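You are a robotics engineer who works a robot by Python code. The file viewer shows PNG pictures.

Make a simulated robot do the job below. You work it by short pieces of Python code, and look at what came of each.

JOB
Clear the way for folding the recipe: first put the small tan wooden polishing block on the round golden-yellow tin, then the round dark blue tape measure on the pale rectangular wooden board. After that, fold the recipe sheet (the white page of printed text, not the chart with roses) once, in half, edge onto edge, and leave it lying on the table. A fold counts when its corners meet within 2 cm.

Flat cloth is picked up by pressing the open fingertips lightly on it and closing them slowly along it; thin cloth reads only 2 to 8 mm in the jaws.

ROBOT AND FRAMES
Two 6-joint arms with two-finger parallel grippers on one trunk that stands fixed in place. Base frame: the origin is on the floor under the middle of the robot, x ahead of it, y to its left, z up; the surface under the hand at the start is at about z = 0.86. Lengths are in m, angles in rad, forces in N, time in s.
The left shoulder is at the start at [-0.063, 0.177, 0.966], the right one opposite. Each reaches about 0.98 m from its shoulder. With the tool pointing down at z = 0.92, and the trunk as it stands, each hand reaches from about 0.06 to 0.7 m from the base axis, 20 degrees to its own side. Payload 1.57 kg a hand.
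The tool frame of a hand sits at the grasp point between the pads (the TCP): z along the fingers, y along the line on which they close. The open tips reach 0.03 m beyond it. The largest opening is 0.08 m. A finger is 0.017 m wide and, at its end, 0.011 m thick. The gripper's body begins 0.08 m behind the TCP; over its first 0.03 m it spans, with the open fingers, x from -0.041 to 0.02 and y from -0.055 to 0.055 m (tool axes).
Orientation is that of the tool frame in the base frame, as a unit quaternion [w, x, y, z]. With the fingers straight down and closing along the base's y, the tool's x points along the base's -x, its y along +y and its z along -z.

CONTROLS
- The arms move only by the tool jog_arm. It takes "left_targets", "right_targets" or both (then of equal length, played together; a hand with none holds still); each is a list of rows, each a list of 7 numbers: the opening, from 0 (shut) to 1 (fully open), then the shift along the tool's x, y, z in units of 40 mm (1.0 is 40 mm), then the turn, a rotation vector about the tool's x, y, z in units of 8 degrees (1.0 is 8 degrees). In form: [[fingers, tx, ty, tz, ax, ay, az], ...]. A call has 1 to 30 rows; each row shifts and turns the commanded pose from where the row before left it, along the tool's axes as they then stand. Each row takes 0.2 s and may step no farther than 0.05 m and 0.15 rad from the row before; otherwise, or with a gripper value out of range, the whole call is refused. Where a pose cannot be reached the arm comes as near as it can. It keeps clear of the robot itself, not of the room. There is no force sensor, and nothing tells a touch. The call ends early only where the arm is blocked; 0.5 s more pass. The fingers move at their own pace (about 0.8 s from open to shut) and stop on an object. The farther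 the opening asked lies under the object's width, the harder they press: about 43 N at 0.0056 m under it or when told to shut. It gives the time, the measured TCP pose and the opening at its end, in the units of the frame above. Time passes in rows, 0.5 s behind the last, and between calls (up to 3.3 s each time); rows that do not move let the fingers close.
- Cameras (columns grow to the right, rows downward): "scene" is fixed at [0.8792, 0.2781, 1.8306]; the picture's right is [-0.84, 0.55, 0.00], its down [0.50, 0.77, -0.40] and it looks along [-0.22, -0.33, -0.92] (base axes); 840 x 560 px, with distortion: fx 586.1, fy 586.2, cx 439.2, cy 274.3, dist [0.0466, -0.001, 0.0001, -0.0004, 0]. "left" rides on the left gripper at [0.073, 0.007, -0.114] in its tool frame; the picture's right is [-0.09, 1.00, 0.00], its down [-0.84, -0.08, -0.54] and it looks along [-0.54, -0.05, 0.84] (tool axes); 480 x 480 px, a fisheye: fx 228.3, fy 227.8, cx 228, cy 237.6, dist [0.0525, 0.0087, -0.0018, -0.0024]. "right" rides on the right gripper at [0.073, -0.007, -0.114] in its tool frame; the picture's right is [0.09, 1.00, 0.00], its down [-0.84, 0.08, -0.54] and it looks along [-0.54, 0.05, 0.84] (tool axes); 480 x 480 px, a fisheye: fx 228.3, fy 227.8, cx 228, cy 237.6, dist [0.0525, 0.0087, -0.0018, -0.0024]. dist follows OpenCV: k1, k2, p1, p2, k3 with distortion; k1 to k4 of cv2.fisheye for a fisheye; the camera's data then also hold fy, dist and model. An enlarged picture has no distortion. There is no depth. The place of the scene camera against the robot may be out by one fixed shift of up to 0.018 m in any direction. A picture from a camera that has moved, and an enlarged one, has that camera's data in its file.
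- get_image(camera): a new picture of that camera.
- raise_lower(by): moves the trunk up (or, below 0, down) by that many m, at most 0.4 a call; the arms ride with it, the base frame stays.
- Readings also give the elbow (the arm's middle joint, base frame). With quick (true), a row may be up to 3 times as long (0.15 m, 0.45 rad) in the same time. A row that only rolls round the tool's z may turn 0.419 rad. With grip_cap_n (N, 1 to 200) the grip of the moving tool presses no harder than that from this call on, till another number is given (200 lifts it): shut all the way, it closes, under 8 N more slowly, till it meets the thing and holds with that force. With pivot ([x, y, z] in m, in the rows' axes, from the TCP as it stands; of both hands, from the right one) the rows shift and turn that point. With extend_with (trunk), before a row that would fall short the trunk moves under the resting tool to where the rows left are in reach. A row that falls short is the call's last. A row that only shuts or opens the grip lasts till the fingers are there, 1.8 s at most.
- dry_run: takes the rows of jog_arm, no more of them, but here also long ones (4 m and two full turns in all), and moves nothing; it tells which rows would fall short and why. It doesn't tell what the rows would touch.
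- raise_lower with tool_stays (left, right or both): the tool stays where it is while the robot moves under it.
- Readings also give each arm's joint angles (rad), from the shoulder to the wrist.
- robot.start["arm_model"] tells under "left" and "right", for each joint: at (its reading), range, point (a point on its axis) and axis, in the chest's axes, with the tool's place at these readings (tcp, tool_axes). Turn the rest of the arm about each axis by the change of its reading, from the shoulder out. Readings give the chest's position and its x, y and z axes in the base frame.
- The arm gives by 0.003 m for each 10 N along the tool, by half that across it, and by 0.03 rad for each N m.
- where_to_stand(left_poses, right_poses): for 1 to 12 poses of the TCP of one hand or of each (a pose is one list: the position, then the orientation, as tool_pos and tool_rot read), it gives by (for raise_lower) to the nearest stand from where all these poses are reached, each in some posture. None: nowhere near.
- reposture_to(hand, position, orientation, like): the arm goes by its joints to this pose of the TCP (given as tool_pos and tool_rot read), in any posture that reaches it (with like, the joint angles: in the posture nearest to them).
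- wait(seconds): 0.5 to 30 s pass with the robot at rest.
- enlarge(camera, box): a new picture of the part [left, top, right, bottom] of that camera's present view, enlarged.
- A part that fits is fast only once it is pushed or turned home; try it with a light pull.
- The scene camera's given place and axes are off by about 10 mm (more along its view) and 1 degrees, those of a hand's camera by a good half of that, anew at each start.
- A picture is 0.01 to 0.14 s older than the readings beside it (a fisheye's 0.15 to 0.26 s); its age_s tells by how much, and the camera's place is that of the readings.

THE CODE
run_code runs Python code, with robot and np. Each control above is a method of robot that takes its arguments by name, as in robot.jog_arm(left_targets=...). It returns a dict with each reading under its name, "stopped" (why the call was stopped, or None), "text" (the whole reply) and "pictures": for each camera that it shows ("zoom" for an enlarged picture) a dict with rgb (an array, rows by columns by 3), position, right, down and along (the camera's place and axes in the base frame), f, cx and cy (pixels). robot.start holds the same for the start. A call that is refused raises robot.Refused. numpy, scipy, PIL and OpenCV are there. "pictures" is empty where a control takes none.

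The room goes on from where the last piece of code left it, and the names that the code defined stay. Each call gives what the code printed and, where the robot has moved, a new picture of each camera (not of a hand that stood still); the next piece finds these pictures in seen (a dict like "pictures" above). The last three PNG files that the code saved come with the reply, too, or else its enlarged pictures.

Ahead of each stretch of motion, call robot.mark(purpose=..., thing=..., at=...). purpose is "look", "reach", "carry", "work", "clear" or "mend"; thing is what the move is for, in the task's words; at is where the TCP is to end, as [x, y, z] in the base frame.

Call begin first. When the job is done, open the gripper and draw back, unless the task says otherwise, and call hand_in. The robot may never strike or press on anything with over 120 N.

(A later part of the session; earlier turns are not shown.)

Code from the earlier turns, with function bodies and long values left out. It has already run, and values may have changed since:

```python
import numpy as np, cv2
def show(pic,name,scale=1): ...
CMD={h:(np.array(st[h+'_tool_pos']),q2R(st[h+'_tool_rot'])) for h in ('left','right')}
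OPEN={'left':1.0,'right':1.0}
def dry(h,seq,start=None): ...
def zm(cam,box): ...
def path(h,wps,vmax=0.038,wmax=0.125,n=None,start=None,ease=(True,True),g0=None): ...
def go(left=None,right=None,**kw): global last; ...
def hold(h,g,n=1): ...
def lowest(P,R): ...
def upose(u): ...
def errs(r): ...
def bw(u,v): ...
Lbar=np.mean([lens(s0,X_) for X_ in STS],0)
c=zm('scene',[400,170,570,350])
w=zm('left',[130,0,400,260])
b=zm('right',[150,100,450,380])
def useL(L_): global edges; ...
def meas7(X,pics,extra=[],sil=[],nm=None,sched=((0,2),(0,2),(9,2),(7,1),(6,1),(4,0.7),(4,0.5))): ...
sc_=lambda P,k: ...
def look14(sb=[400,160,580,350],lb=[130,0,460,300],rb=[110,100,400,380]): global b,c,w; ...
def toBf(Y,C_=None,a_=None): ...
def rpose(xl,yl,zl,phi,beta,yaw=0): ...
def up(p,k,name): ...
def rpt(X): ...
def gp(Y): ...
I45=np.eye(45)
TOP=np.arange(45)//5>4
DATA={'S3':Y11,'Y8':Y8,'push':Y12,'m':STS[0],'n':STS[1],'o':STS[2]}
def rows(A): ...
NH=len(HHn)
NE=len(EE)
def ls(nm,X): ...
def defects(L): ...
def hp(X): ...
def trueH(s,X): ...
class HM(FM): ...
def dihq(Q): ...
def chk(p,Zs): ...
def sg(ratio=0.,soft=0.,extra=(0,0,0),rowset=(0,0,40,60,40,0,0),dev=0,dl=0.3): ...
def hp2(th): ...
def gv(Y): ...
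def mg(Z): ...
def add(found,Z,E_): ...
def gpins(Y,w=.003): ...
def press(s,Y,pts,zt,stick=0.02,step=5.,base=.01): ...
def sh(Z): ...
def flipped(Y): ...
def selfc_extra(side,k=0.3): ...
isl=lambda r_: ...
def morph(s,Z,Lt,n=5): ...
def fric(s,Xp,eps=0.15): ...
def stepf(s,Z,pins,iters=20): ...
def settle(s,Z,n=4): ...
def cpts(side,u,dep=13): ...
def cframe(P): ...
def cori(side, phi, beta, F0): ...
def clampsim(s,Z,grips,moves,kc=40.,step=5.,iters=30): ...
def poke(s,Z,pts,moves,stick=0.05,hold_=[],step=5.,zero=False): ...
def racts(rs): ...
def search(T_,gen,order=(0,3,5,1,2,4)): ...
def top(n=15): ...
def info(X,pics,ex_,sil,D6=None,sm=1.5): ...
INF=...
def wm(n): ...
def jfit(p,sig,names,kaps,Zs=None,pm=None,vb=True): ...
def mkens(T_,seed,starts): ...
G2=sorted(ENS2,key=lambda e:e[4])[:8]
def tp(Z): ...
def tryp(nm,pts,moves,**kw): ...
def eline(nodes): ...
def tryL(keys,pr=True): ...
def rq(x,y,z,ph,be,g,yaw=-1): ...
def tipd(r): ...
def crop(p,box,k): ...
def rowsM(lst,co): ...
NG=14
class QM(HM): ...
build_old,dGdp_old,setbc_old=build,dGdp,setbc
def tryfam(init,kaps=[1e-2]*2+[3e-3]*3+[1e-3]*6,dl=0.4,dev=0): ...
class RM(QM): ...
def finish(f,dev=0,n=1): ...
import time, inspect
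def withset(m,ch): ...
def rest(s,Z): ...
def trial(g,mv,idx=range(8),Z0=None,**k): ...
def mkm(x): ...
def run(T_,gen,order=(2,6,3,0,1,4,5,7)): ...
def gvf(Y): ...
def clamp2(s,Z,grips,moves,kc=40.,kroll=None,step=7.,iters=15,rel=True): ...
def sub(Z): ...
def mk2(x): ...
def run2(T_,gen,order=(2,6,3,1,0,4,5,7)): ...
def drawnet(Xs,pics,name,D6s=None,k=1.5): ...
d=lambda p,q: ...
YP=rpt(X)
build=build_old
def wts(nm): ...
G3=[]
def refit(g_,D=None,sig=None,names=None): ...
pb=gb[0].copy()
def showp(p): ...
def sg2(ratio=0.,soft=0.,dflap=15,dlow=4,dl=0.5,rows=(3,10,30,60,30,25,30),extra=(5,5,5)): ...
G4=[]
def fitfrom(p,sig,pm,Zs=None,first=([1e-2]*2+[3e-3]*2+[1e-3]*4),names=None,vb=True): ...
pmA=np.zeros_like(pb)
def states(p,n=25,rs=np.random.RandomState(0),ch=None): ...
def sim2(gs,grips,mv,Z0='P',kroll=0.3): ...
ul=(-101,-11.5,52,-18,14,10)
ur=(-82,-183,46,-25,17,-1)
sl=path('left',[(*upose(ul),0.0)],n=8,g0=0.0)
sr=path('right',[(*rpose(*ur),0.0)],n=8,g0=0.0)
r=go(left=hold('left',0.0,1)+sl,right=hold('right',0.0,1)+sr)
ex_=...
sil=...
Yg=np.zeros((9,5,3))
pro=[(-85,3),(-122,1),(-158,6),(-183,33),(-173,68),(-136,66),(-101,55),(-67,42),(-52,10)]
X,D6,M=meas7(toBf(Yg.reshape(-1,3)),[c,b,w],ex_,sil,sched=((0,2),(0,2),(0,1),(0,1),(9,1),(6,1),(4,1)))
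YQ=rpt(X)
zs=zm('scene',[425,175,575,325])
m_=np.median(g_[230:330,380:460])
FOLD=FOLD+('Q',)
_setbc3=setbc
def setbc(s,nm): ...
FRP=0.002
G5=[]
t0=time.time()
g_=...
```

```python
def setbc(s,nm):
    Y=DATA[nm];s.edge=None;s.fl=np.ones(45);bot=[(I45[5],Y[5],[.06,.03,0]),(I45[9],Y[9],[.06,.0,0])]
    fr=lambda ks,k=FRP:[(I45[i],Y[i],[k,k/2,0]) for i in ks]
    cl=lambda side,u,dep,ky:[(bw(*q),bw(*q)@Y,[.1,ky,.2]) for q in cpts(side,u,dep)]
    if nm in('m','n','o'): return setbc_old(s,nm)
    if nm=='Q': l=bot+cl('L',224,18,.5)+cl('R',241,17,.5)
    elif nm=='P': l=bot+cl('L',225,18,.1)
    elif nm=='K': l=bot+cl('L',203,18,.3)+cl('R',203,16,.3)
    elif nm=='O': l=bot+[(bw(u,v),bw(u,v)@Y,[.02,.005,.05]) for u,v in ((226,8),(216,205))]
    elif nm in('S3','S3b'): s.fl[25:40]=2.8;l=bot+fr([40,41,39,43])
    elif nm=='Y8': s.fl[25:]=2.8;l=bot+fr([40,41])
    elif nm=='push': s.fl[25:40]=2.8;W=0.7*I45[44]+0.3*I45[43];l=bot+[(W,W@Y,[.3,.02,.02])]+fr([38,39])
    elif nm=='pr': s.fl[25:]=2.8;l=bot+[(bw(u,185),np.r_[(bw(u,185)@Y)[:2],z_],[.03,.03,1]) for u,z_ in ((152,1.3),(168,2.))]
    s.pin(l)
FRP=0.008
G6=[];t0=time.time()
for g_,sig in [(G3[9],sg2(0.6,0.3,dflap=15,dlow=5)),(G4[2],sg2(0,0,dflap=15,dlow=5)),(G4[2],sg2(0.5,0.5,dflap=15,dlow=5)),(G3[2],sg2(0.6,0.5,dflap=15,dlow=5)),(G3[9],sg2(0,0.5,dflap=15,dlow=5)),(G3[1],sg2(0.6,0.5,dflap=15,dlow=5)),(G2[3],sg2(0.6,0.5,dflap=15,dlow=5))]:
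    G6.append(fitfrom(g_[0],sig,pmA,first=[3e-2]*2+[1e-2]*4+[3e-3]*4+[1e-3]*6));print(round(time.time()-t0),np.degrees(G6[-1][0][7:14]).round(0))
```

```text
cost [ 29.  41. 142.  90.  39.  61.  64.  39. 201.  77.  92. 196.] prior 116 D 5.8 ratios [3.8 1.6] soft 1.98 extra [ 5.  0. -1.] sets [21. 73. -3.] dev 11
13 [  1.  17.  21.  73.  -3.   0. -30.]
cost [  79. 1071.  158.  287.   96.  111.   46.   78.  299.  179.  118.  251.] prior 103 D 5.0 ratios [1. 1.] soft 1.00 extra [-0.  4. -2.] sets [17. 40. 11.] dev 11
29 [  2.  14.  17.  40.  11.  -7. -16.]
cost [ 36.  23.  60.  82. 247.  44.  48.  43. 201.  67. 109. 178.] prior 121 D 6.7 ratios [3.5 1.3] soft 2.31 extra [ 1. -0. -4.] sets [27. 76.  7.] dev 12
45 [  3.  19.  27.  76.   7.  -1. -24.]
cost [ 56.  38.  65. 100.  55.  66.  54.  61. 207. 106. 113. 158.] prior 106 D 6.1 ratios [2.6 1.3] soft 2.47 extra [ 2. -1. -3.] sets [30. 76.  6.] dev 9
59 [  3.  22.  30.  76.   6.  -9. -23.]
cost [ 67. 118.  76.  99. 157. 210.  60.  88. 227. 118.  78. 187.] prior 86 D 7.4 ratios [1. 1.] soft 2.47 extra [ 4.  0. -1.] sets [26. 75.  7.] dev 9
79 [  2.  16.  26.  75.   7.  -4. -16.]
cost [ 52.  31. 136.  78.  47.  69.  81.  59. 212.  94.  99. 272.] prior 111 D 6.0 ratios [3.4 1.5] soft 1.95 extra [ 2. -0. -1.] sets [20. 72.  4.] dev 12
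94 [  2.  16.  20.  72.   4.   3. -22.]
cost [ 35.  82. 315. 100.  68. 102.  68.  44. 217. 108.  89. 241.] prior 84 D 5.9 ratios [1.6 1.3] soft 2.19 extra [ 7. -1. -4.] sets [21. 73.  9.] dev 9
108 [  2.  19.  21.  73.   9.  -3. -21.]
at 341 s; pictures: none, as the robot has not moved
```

```python
MUT=0.3
GS=[('G6-0',G6[0]),('G6-3',G6[3]),('G5-4',G5[4]),('G5-3',G5[3]),('G6-1',G6[1])]
for q in (cpts('L',224,18),cpts('R',241,17)):
    o,R=cframe(np.array([bw(*a) for a in q])@YQ);print(o.round(0),np.degrees(np.arcsin(R[2,:2])).round(0))
def sim3(gs,grips,mv,Z0='Q',kroll=0.3):
    for nm_,g_ in gs:
        s=build(g_[0],'S3b');s.teth=None;s.fl=np.where(TOP,2.8,1.);Z,o=clamp2(s,g_[1][Z0],grips,mv,kroll=kroll);Y=o[-1];print(nm_,'held',gp(Y),Y[40:,2].round(0),'C,D x %.0f %.0f'%(Y[0,0],Y[4,0]),'loop',Y[[12,17,22,27,32],2].round(0),'-> rest',gp(Z),Z[40:,2].round(0))
for mv in [[(-146,2,52,-18,14),(-127,-2,48,-25,17)],[(-146,2,46,-5,14),(-127,-2,42,-12,17)],[(-146,2,42,5,14),(-127,-2,42,0,17)],[(-165,2,46,0,14),(-146,-2,45,-5,17)]]:
    print(mv);sim3(GS,[('L',224),('R',241)],[mv])
```

```text
[-97.  -1.  54.] [-17.  -2.]
[ -78. -191.   50.] [-40.   4.]
[(-146, 2, 52, -18, 14), (-127, -2, 48, -25, 17)]
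G6-0 held B-C [-3.  2. 23.] 24 A-D [10. 12. 36.] 39 [24.  3.  9. 14. 37.] C,D x -77 -84 loop [ 1.  8. 36. 50. 42.] -> rest B-C [-6.  2. 22.] 23 A-D [-3.  7. 15.] 17 [23.  2.  6.  3. 16.]
G6-3 held B-C [-3.  3. 20.] 20 A-D [10. 12. 34.] 38 [23.  3.  9. 13. 37.] C,D x -77 -84 loop [ 1.  8. 36. 51. 42.] -> rest B-C [-2.  0. 12.] 12 A-D [-10.   4.  12.] 16 [17.  2.  6.  3. 19.]
G5-4 held B-C [ 0. -0. 22.] 22 A-D [10. 11. 41.] 43 [23.  3.  8. 18. 42.] C,D x -81 -83 loop [ 1.  7. 37. 52. 43.] -> rest B-C [-8.  3. 25.] 27 A-D [ 2. 11. 17.] 20 [26.  3.  3.  5. 18.]
G5-3 held B-C [-2.  2. 20.] 21 A-D [10. 13. 27.] 32 [23.  4.  8. 14. 37.] C,D x -80 -84 loop [ 0.  7. 37. 51. 43.] -> rest B-C [-8.  2. 18.] 20 A-D [-1.  8.  1.] 8 [20.  2.  6.  3. 13.]
G6-1 held B-C [ 5.  0. 23.] 24 A-D [15. 12. 39.] 44 [24.  2.  9. 15. 40.] C,D x -84 -89 loop [ 0.  8. 41. 53. 42.] -> rest B-C [-8.  8. 26.] 28 A-D [ 7. 16. 18.] 25 [27.  3.  4.  3. 19.]
[(-146, 2, 46, -5, 14), (-127, -2, 42, -12, 17)]
G6-0 held B-C [-6.  1. 31.] 32 A-D [ 3. 12. 43.] 45 [32.  7. 15. 20. 44.] C,D x -70 -76 loop [ 1.  1. 21. 36. 33.] -> rest B-C [-7.  2. 22.] 23 A-D [-3.  7. 15.] 17 [23.  2.  6.  3. 16.]
G6-3 held B-C [-3.  1. 26.] 26 A-D [ 5. 12. 37.] 39 [32.  8. 15. 19. 44.] C,D x -73 -78 loop [ 0.  0. 24. 37. 33.] -> rest B-C [-2.  0. 12.] 12 A-D [-10.   4.  12.] 16 [17.  2.  6.  3. 19.]
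G5-4 held B-C [ 2. -3. 30.] 30 A-D [ 4.  9. 47.] 48 [31.  7. 13. 24. 48.] C,D x -78 -78 loop [ 0.  1. 26. 40. 35.] -> rest B-C [-8.  3. 25.] 27 A-D [ 2. 11. 17.] 20 [26.  3.  3.  5. 18.]
G5-3 held B-C [ 2.  1. 29.] 29 A-D [ 9. 13. 31.] 35 [31.  9. 13. 19. 43.] C,D x -79 -82 loop [ 0.  1. 29. 39. 35.] -> rest B-C [-8.  2. 18.] 20 A-D [-1.  7.  2.] 7 [20.  2.  6.  3. 13.]
G6-1 held B-C [ 5.  0. 30.] 30 A-D [13. 13. 46.] 50 [31.  6. 14. 21. 47.] C,D x -82 -87 loop [ 0.  1. 30. 42. 35.] -> rest B-C [-8.  8. 26.] 28 A-D [ 7. 16. 18.] 25 [27.  3.  4.  3. 19.]
[(-146, 2, 42, 5, 14), (-127, -2, 42, 0, 17)]
G6-0 held B-C [-11.  -2.  41.] 42 A-D [-9.  9. 54.] 56 [42. 16. 26. 31. 55.] C,D x -63 -65 loop [ 1. -0.  8. 27. 30.] -> rest B-C [-7.  2. 22.] 23 A-D [-4.  7. 15.] 17 [23.  2.  6.  3. 16.]
G6-3 held B-C [ 3. -5. 36.] 36 A-D [-4.  6. 48.] 48 [41. 17. 25. 29. 55.] C,D x -78 -70 loop [ 0.  0. 22. 31. 32.] -> rest B-C [-1. -1. 11.] 12 A-D [-12.   2.  12.] 17 [17.  2.  6.  3. 19.]
G5-4 held B-C [ -0. -11.  39.] 40 A-D [-15.   1.  58.] 60 [40. 16. 23. 35. 59.] C,D x -75 -61 loop [ 0. -0. 14. 30. 32.] -> rest B-C [-8.  3. 25.] 27 A-D [ 2. 11. 17.] 20 [26.  3.  3.  5. 18.]
G5-3 held B-C [ 6.  1. 39.] 40 A-D [ 6. 12. 42.] 44 [42. 20. 23. 29. 54.] C,D x -81 -80 loop [ 0.  0. 30. 37. 35.] -> rest B-C [-8.  2. 18.] 20 A-D [-1.  7.  2.] 7 [20.  2.  6.  4. 13.]
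G6-1 held B-C [ 7. -2. 46.] 46 A-D [11. 15. 58.] 61 [47. 27. 51. 34. 59.] C,D x -82 -88 loop [ 0.  0. 29. 39. 36.] -> rest B-C [-4.  2. 14.] 15 A-D [ 5. 12.  9.] 16 [15.  2. 25.  5. 10.]
[(-165, 2, 46, 0, 14), (-146, -2, 45, -5, 17)]
G6-0 held B-C [-13.  -0.  39.] 41 A-D [-8. 10. 52.] 53 [39. 16. 24. 28. 53.] C,D x -80 -84 loop [ 1.  0. 11. 33. 35.] -> rest B-C [-8.  3. 22.] 23 A-D [-3.  7. 15.] 17 [23.  2.  6.  3. 16.]
G6-3 held B-C [-7. -4. 33.] 34 A-D [-10.   6.  46.] 48 [39. 16. 23. 28. 54.] C,D x -87 -83 loop [ 0. -0. 14. 33. 34.] -> rest B-C [-2. -2. 11.] 11 A-D [-14.   2.  12.] 18 [16.  2.  6.  3. 18.]
G5-4 held B-C [-14.  -1.  38.] 41 A-D [-12.  10.  56.] 58 [39. 17. 22. 33. 57.] C,D x -80 -81 loop [ 0. -1. 12. 35. 37.] -> rest B-C [-8.  3. 25.] 27 A-D [ 2. 11. 17.] 20 [26.  3.  3.  4. 18.]
G5-3 held B-C [-16.   1.  37.] 40 A-D [-9. 12. 41.] 44 [39. 18. 22. 28. 53.] C,D x -79 -83 loop [ 1. -1. 12. 34. 36.] -> rest B-C [-11.   3.  18.] 22 A-D [-2.  9.  0.] 9 [21.  2.  6.  3. 12.]
G6-1 held B-C [-11.   0.  37.] 39 A-D [-6. 12. 55.] 57 [38. 15. 22. 30. 56.] C,D x -83 -88 loop [ 0. -1. 16. 36. 35.] -> rest B-C [-9.  8. 26.] 29 A-D [ 7. 17. 18.] 25 [27.  3.  3.  3. 19.]
at 341 s; pictures: none, as the robot has not moved
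```

```python
print(OPEN,np.abs(upose(ul)[0]-CMD['left'][0]).max(),np.abs(rpose(*ur)[0]-CMD['right'][0]).max())
ul2=(-146,-11.5,44,-8,14,10);ur2=(-127,-183,39,-15,17,-1)
sl=path('left',[(*upose(ul2),0.0)],n=8,g0=0.0);sr=path('right',[(*rpose(*ur2),0.0)],n=8,g0=0.0)
print(dry('left',sl)['text'],dry('right',sr)['text'],lowest(*upose(ul2))*1000,lowest(*rpose(*ur2))*1000)
P,R=rpose(*ur2);print(np.round(P*1000),[np.round((P-R[:,2]*d_)*1000).tolist() for d_ in (0.1,0.17,0.24)])
```

```text
{'left': 0.0, 'right': 0.0} 0.0 0.0
every row is in reach every row is in reach 872.7994228550192 869.6488806149337
[ 509. -154.  908.] [[486.0, -247.0, 937.0], [469.0, -312.0, 956.0], [452.0, -377.0, 976.0]]
at 341 s; pictures: scene
```

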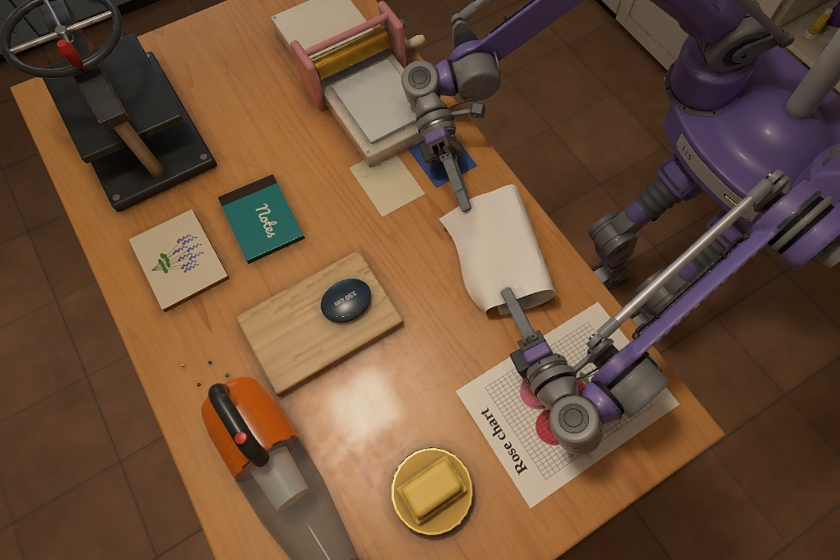

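```python
robot.mark(purpose='mend',thing='recipe sheet',at=[float(v) for v in rpose(*ur2)[0]])
r=go(left=sl,right=sr);errs(r)
look14(sb=[400,150,600,360],lb=[100,40,400,340],rb=[80,30,400,350])
up(c,1.5,'c.png');up(w,2,'l.png');up(b,2,'r.png')
```

```text
left [0.6 0.1 0.9] err mm [-0.6 -0.1  1.4] rot deg [ 0.1 -0.  -0.1] w 0.0018
right [ 0.5 -0.2  0.9] err mm [ 0.7  1.1 -0.2] rot deg [-0.   0.4 -0.2] w 0.002
stopped: None clock 343.1 chest [-0.0922, -0.0008, 0.9697]
left [-0.6 -0.1  1.4] [ 0.9 -0.  -1.1] 0.0018
right [ 0.7  1.1 -0.2] [-0.1  7.1 -3.1] 0.002
at 343 s; pictures: scene, right, left, c.png, l.png, r.png
```

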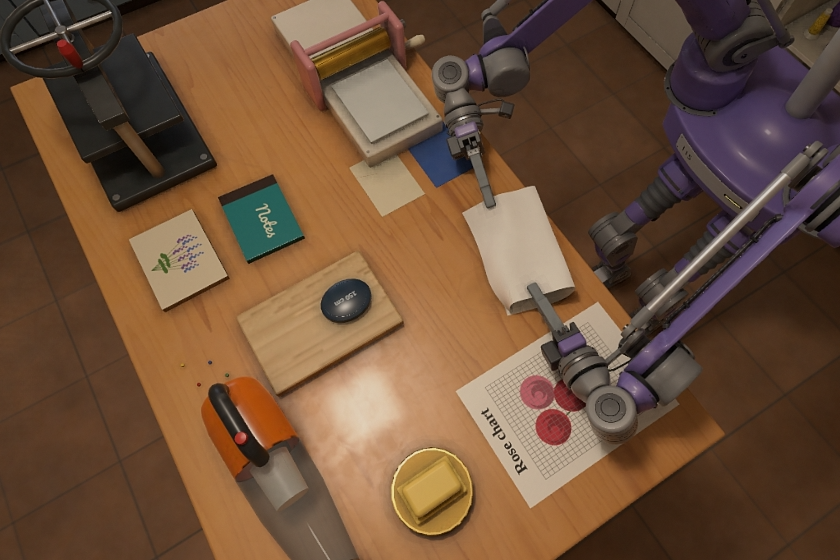

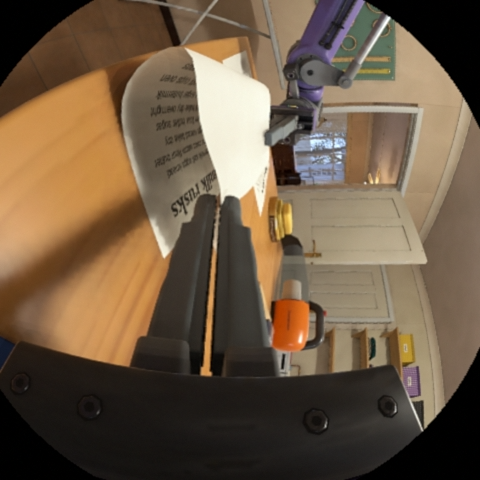

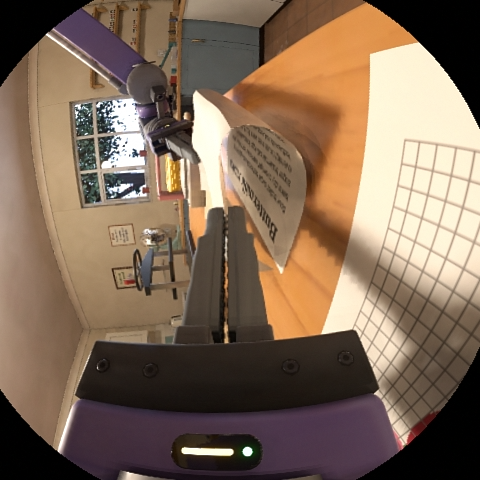

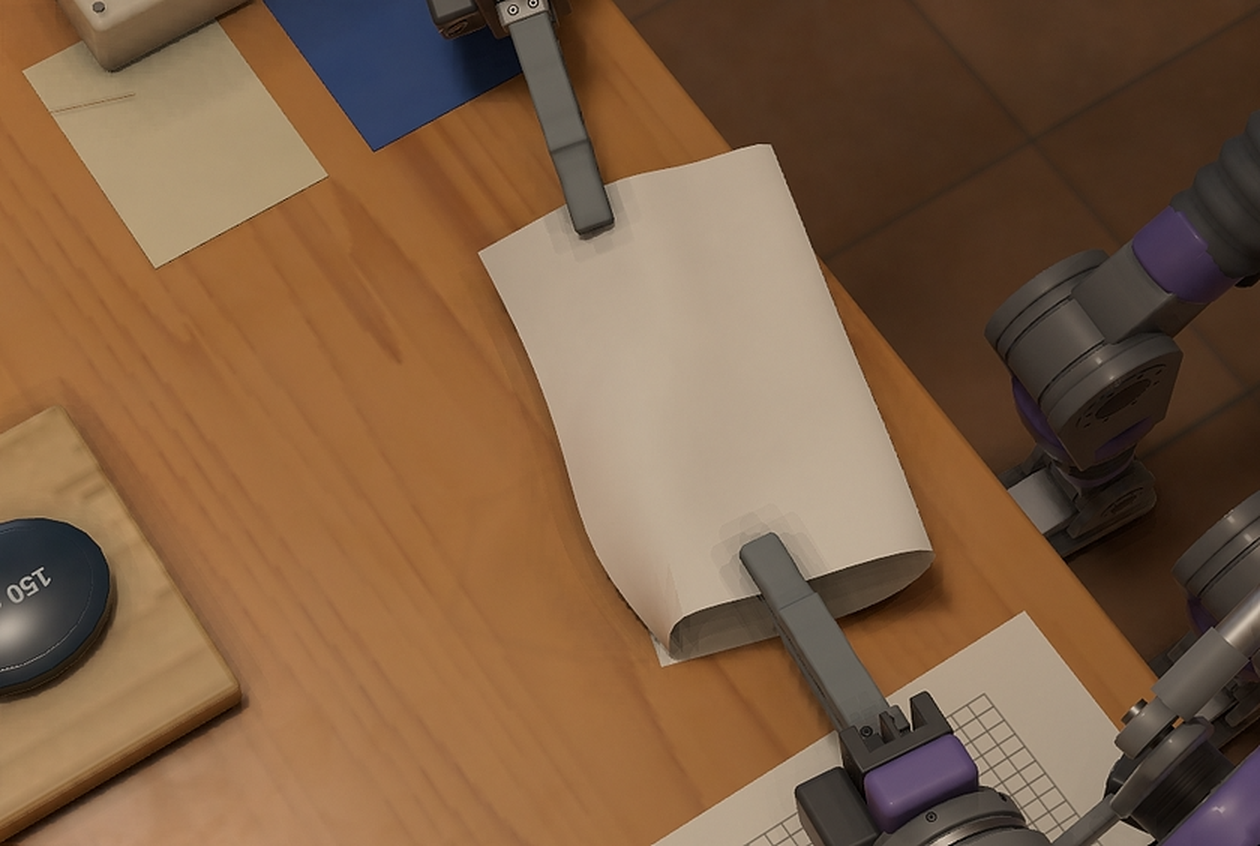

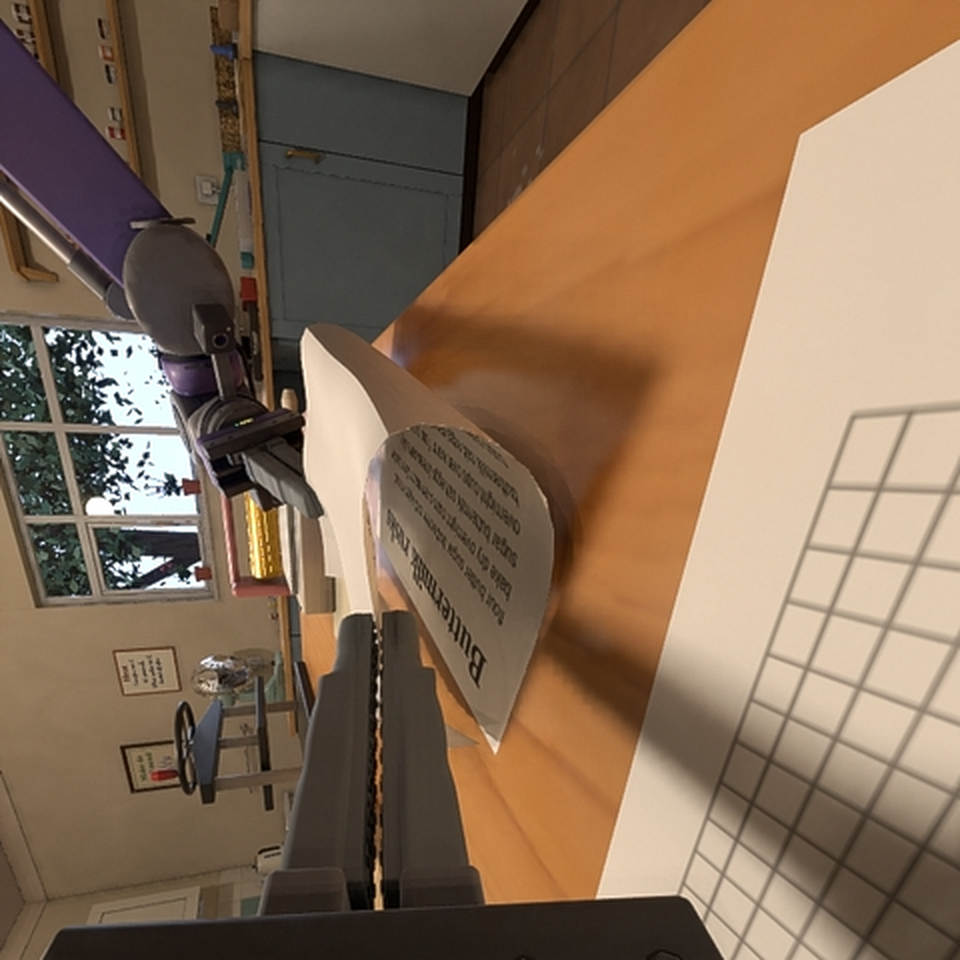

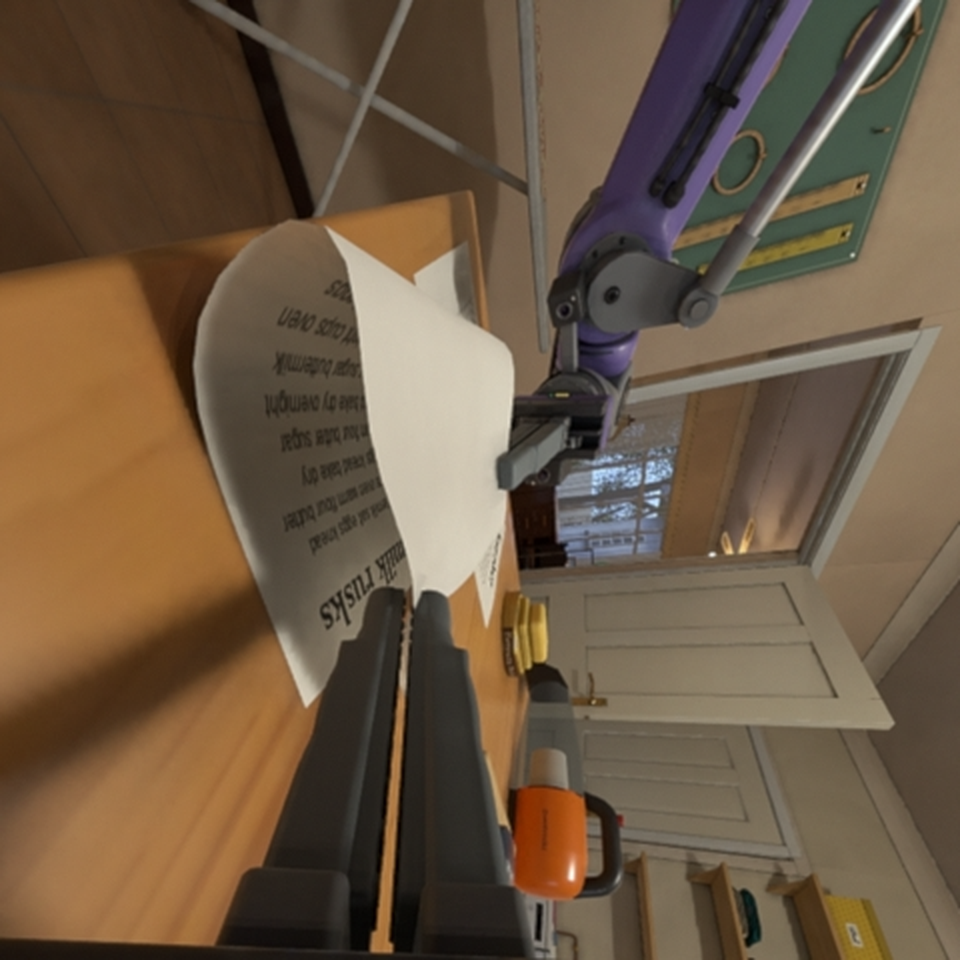

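```python
ex_=[(0,np.array([[297,210],[297,0],[0,0.]]),sc_([(479,253),(677,660),(662,667)],1.5),3),
(1,np.array([[0,210.]]),sc_([(306,707)],2),2),
(2,np.array([[0,0.],[297,0]]),sc_([(496,754),(478,743)],2),2)]
sil=[(1,'R',sc_([(280,640),(240,540),(208,450),(194,370),(205,305),(230,262),(265,233),(300,220),(328,228),(345,260),(360,340),(368,420),(385,500),(408,570)],2),1.),
(2,'L',sc_([(515,700),(538,630),(553,560),(548,505),(525,462),(495,440),(465,427),(420,425),(390,435),(370,465),(363,520),(371,580)],2),1.),
(0,'N',sc_([(497,288),(520,335),(545,395),(562,450),(578,510),(597,555),(625,600),(655,637)],1.5),1.5),
(0,'L',sc_([(750,597),(705,607),(680,620),(810,580),(860,564),(905,551),(720,654),(775,638)],1.5),1.5),
(0,'R',sc_([(520,230),(565,206),(610,184),(660,169),(700,162),(750,146)],1.5),1.5)]
Yq=YQ.reshape(9,5,3);Yg=Yq.copy();Yg[5:,:,0]-=44;Yg[5:,:,2]-=np.array([16,9,3,0])[:,None]
for i,(x_,z_) in enumerate([(-96,2),(-133,1),(-170,3),(-204,17),(-211,53)]): Yg[i,:,0]=x_;Yg[i,:,2]=z_
useL(Lbar); X,D6,M=meas7(toBf(Yg.reshape(-1,3)),[c,b,w],ex_,sil,sched=((0,2),(0,2),(0,1),(0,1),(9,1),(6,1),(4,1))); useL(None); YR=rpt(X);print(D6);print(X[[15,19,20,24]])
INF['R']=info(X,[c,b,w],ex_,sil,D6);picsR=[c,b,w]
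```

```text
[71, 81] [ 9.   6.9  4.4  0.   6.7  2.4  0.8  1.4  1.7  1.5 25.2  0.   0.3  2.5]
[[ 1.  1.  1.  1.  1.]
 [ 2.  2.  2.  2.  2.]
 [ 3.  3.  2.  2.  2.]
 [19. 16. 14. 14. 15.]
 [56. 51. 50. 51. 52.]
 [56. 56. 47. 42. 47.]
 [45. 43. 43. 50. 53.]
 [46. 41. 37. 35. 33.]
 [ 9. 11.  5.  5. 30.]]
[[-102.   12.    1.  -99.  -92.    1.  -97. -197.    1.]
 [-138.   12.    2. -135.  -93.    2. -134. -197.    2.]
 [-174.   11.    3. -172.  -94.    2. -170. -199.    2.]
 [-208.   10.   19. -207.  -95.   14. -205. -201.   15.]
 [-214.    7.   56. -214.  -96.   50. -213. -200.   52.]
 [-179.    6.   56. -179.  -95.   47. -176. -199.   47.]
 [-143.    6.   45. -142.  -95.   43. -140. -198.   53.]
 [-106.    6.   46. -105.  -94.   37. -109. -198.   33.]
 [-107.   12.    9.  -88.  -92.    5.  -74. -189.   30.]]
 v1[1 0 0 0] v2[23 20 18 18] v3[58 56 60 58] v4[104  93 107 116] v5[ 27  17  -9 -20] v6[-24  -3  21  32] v7[89 46 40 25] other 67
B-C [-6.  0.  8.] 9.9 A-D [23.  7. 29.] 37.4
[[-0.   0.   0.  -0.  -0.  -0. ]
 [ 0.1 -0.7  0.1 -0.2  0.4  2.5]
 [ 2.  -0.9 -0.5  0.4  1.1  0.9]]
[[ 498.7   82.7  878.5]
 [ 436.1 -119.5  874.2]
 [ 491.1   81.4  915. ]
 [ 429.3 -116.3  911.6]]
at 343 s; pictures: none, as the robot has not moved
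```

```python
robot.mark(purpose='mend',thing='recipe sheet',at=[float(v) for v in CMD['right'][0]])
r=go(right=hold('right',0.46,1));errs(r)
look14(sb=[400,150,600,360],lb=[100,40,400,340],rb=[80,30,400,350])
up(c,1.5,'c.png');up(w,2,'l.png');up(b,2,'r.png')
```

```text
left [0.6 0.1 0.9] err mm [-1.4  0.4  0.8] rot deg [ 0.1 -0.1  0.4] w 0.0018
right [ 0.5 -0.2  0.9] err mm [0.8 0.6 0.8] rot deg [-0.   0.4 -0.2] w 0.0367
stopped: None clock 344.2 chest [-0.0921, -0.0008, 0.9697]
left [-1.4  0.4  0.8] [ 1.4 -1.1  7.3] 0.0018
right [0.8 0.6 0.8] [-0.1  7.1 -3.1] 0.0367
at 345 s; pictures: scene, right, c.png, l.png, r.png
```

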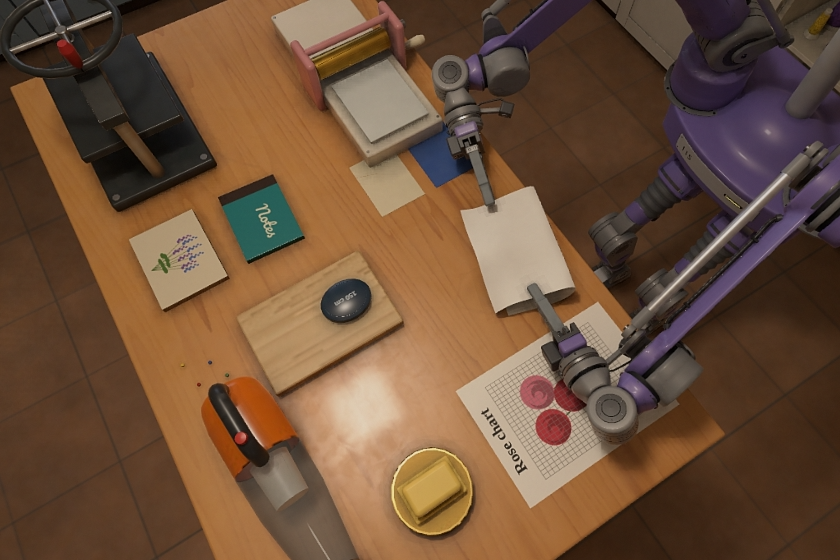

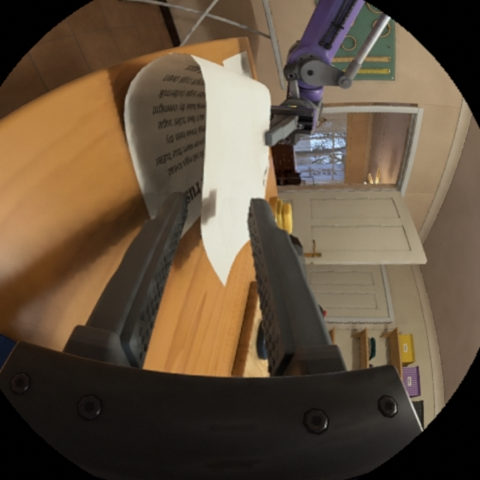

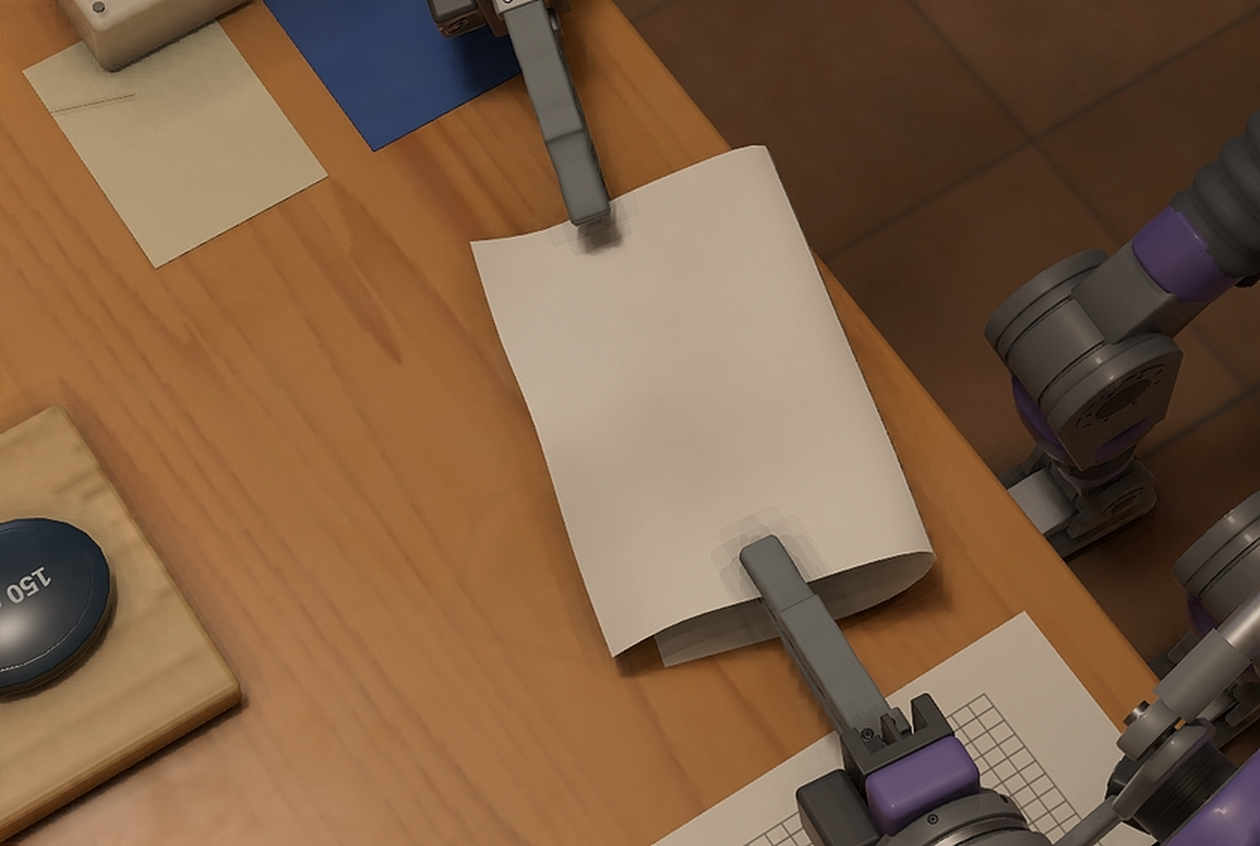

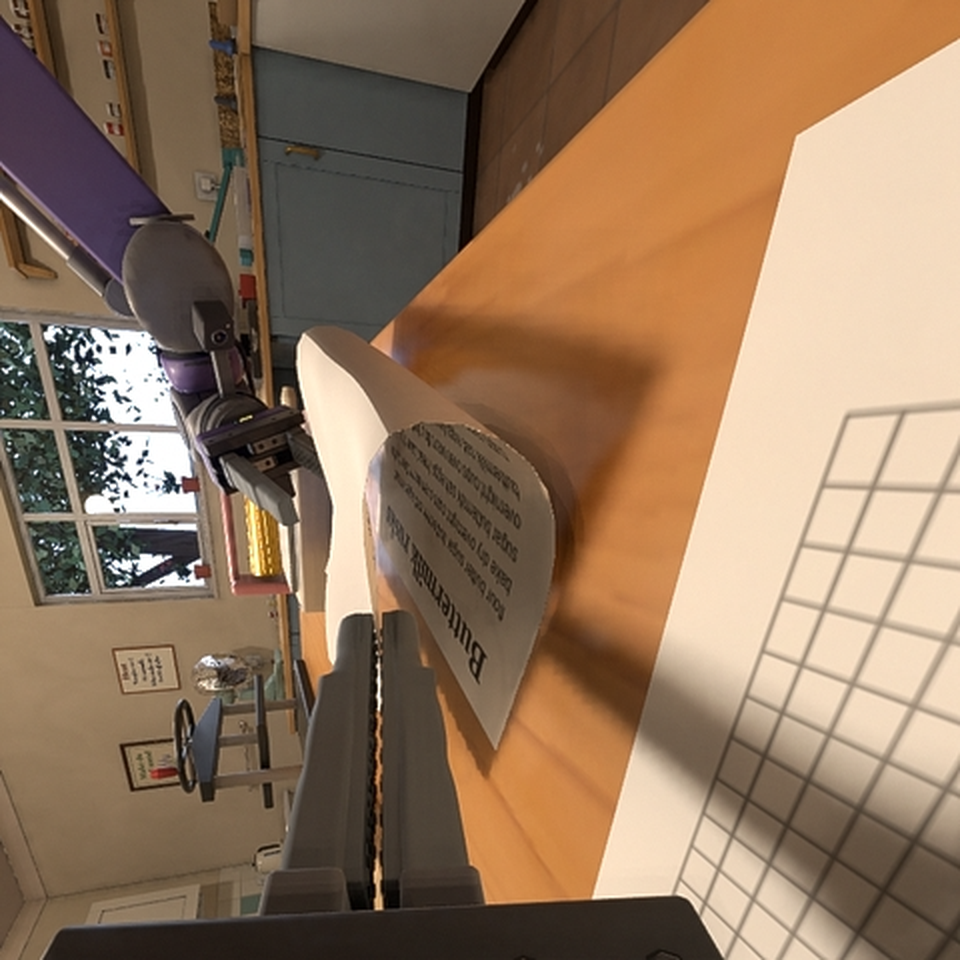

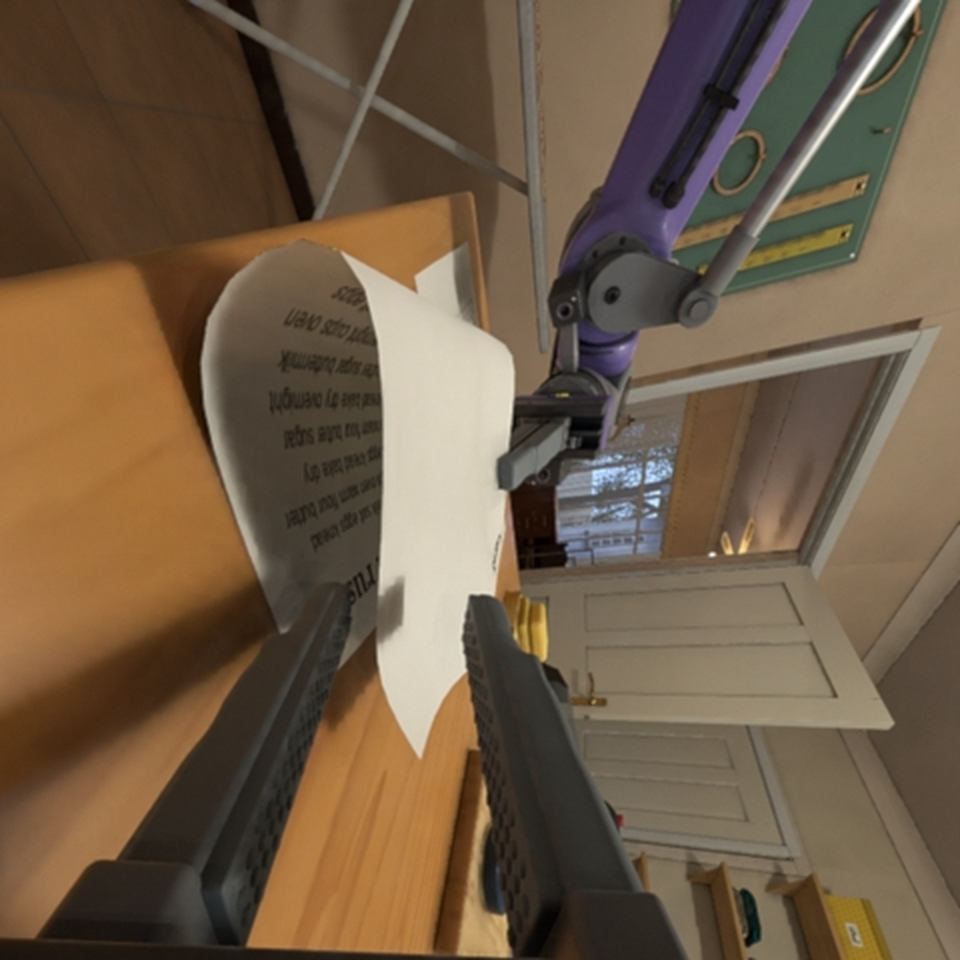

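```python
ex_=[(0,np.array([[297,210],[297,0],[0,0.]]),sc_([(470,241),(614,657),(666,667)],1.5),3),
(1,np.array([[297,210.]]),sc_([(419,758)],2),2),
(2,np.array([[0,0.]]),sc_([(497,749)],2),2)]
sil=[(1,'R',sc_([(272,620),(240,545),(212,455),(202,370),(210,318),(235,278),(268,251),(305,240),(342,252),(366,290),(379,350),(383,440),(381,530),(377,610),(378,670),(390,708)],2),1.),
(1,'N',sc_([(428,735),(440,706),(455,684)],2),1.),
(2,'L',sc_([(515,700),(540,630),(554,560),(549,500),(525,458),(495,437),(463,424),(420,422),(390,433),(369,465),(363,520),(370,580)],2),1.),
(0,'N',sc_([(481,290),(498,345),(525,405),(545,462),(568,530),(590,595)],1.5),1.5),
(0,'L',sc_([(640,641),(675,622),(715,609),(750,600),(810,581),(860,565),(905,552),(720,654),(775,638)],1.5),1.5),
(0,'R',sc_([(520,237),(565,223),(620,197),(680,171),(730,151)],1.5),1.5)]
Yg=YP.copy().reshape(9,5,3);Yg[4:,:,0]-=21;Yg[:4,:,0]-=15
useL(Lbar); X,D6,M=meas7(toBf(Yg.reshape(-1,3)),[c,b,w],ex_,sil,sched=((0,2),(0,2),(0,1),(0,1),(9,1),(6,1),(4,1))); useL(None); YP2=rpt(X);print(D6)
INF['P2']=info(X,[c,b,w],ex_,sil,D6);picsP2=[c,b,w]
zs=zm('scene',[445,170,595,320]);g_=zs['rgb'].astype(float).mean(2);g_=cv2.GaussianBlur(g_,(0,0),2);m_=np.median(g_[230:330,380:460]);show(np.clip(128+(g_-m_)*9,0,255),'c.png',1.5)
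```

```text
[59, 55] [7.2 2.4 0.2 0.1 0.1 1.6 0.1 1.4 0.9 1.4 0.1 8.8 0.  0.3 1.9]
[[ 1.  1.  1.  1.  1.]
 [ 2.  2.  2.  3.  1.]
 [ 2.  3.  2.  3.  1.]
 [19. 17. 15. 14. 15.]
 [55. 51. 51. 52. 52.]
 [58. 59. 50. 40. 50.]
 [46. 43. 43. 36. 40.]
 [49. 35. 52. 35. 29.]
 [32. 32. 51. 36. 38.]]
[[-104.   12.    1. -101.  -93.    1.  -98. -197.    1.]
 [-140.   12.    2. -137.  -94.    2. -135. -198.    1.]
 [-176.   10.    2. -174.  -94.    2. -172. -199.    1.]
 [-209.   10.   19. -208.  -95.   15. -207. -201.   15.]
 [-217.    7.   55. -216.  -96.   51. -211. -200.   52.]
 [-182.    7.   58. -181.  -95.   50. -174. -197.   50.]
 [-147.    7.   46. -144.  -93.   43. -139. -196.   40.]
 [-111.    8.   49. -107.  -91.   52. -105. -192.   29.]
 [ -77.   12.   32.  -71.  -89.   51.  -70. -192.   38.]]
 v1[-1  1 -3  0] v2[25 22 21 18] v3[56 54 60 59] v4[ 99  90 101 114] v5[33 24 -8  2] v6[-32   1 -18 -15] v7[ 17  18  -2 -19] other 40
B-C [26.  0. 31.] 40.9 A-D [28.  5. 37.] 46.4
[[ 0.   0.  -0.   0.   0.  -0. ]
 [ 2.  -0.1 -0.8 -0.8 -0.6  1.4]
 [ 2.6  0.7 -0.2  0.1  0.5  1.5]]
at 345 s; pictures: c.png
```

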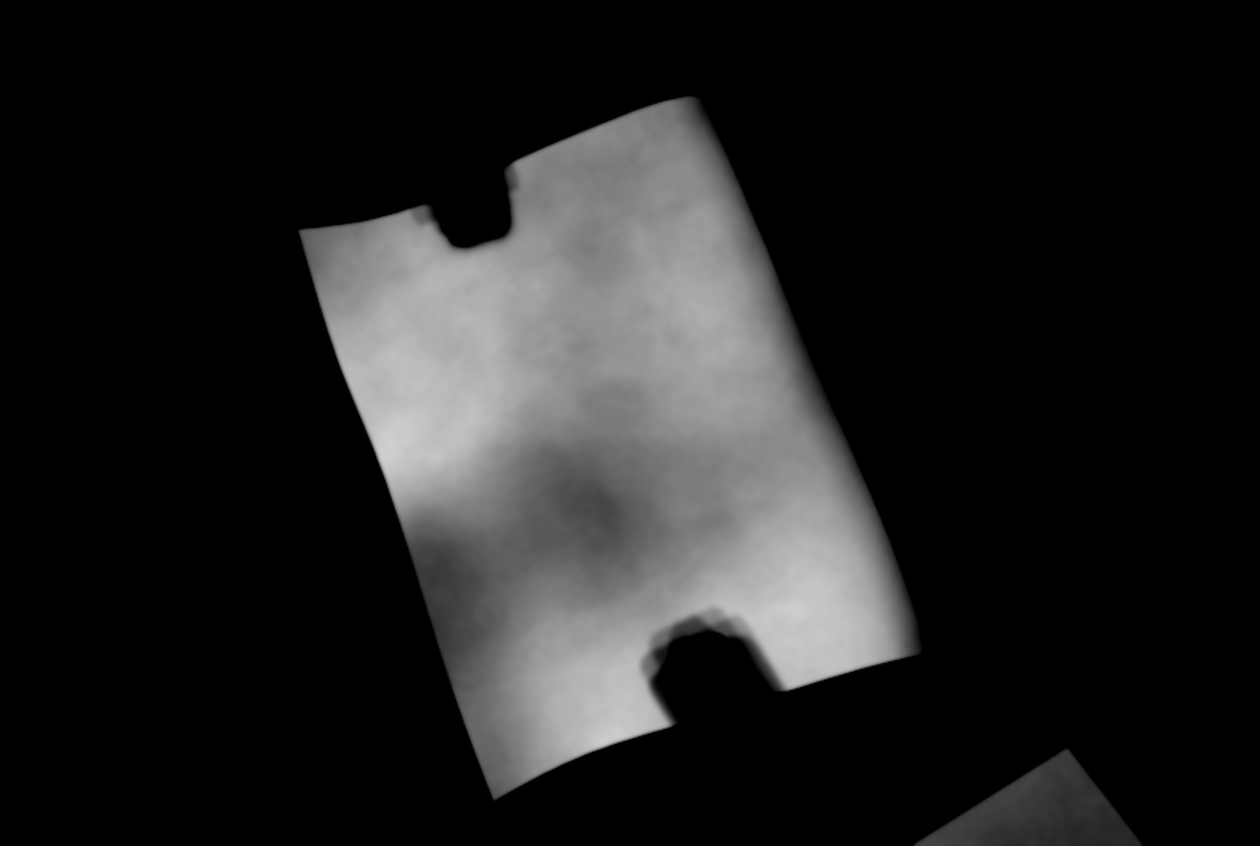

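```python
DATA['R']=INF['R'][0];DATA['P2']=INF['P2'][0];FOLD=FOLD+('R','P2')
_setbc4=setbc
def setbc(s,nm):
    if nm in('R','P2'):
        Y=DATA[nm];s.edge=None;s.fl=np.ones(45);l=[(I45[5],Y[5],[.06,.03,0]),(I45[9],Y[9],[.06,.0,0])]
        cl=lambda side,u,dep,ky:[(bw(*q),bw(*q)@Y,[.1,ky,.2]) for q in cpts(side,u,dep)]
        s.pin(l+(cl('L',224,18,.5)+cl('R',241,17,.5) if nm=='R' else cl('L',224,18,.1)))
    else: _setbc4(s,nm)
print(list(DATA))
def sg3(D=.7,ratio=0.,soft=0.,rows=(0,)*7,dev=0,dl=0.6): return np.r_[D,ratio,ratio,soft,0,0,0,np.radians(rows),np.radians(dev)*np.ones(NH),np.full(NE,dl)]
T1={};t0=time.time();FK=[1e-1]*2+[3e-2]*3+[1e-2]*4+[3e-3]*4+[1e-3]*6
for nm_,soft,r4,sig in [('sin',1,0,sg3()),('sin+r4',1,45,sg3(rows=(0,0,0,40,0,0,0))),('lin+r4',0.1,45,sg3(rows=(0,0,0,40,0,0,0))),('soft',1.2,0,sg3(soft=.5)),('soft+r4+ratio',1,45,sg3(ratio=.7,soft=.5,rows=(0,0,0,40,0,0,0)))]:
    pm=np.zeros_like(pb);pm[0]=np.log(4.5);pm[3]=soft;pm[10]=np.radians(r4)
    p,Zs=jfit(pm.copy(),sig,list(DATA),FK,pm=pm,vb=False);print(nm_,'tether 1e-3:',jfit.c0.round(0),round(jfit.cost),'D %.1f'%np.exp(p[0]),np.exp(p[1:3]).round(1),p[3].round(2),np.degrees(p[10]).round(0),'dL %.2f'%p[NG+NH:].std(),round(time.time()-t0));T1[nm_]=(p,Zs,sig,pm)
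```

```text
['S3', 'Y8', 'push', 'm', 'n', 'o', 'pr', 'S3b', 'K', 'O', 'P', 'Q', 'R', 'P2']
sin tether 1e-3: [ 93. 488. 247. 458. 490. 462. 114. 110. 378. 646. 452. 437. 227. 372.] 4975 D 1.2 [1. 1.] 1.0 0.0 dL 0.41 9
sin+r4 tether 1e-3: [ 67. 333. 129. 200. 146. 274.  86.  94. 304. 377. 292. 249. 326. 223.] 3102 D 2.8 [1. 1.] 1.0 53.0 dL 0.65 16
lin+r4 tether 1e-3: [ 69. 232. 151. 147. 183. 194. 111. 110. 353. 391. 344. 201. 171. 317.] 2974 D 2.3 [1. 1.] 0.1 51.0 dL 0.53 24
soft tether 1e-3: [ 80. 449. 223. 306. 210. 515.  83. 105. 177. 448. 472. 463. 409. 276.] 4216 D 2.8 [1. 1.] 1.09 0.0 dL 0.53 31
soft+r4+ratio tether 1e-3: [ 53. 265. 138. 113. 109. 167. 111.  88. 267. 279. 288. 385. 370. 198.] 2831 D 3.2 [0.3 2.5] -1.4 50.0 dL 0.48 42
at 345 s; pictures: none, as the robot has not moved
```

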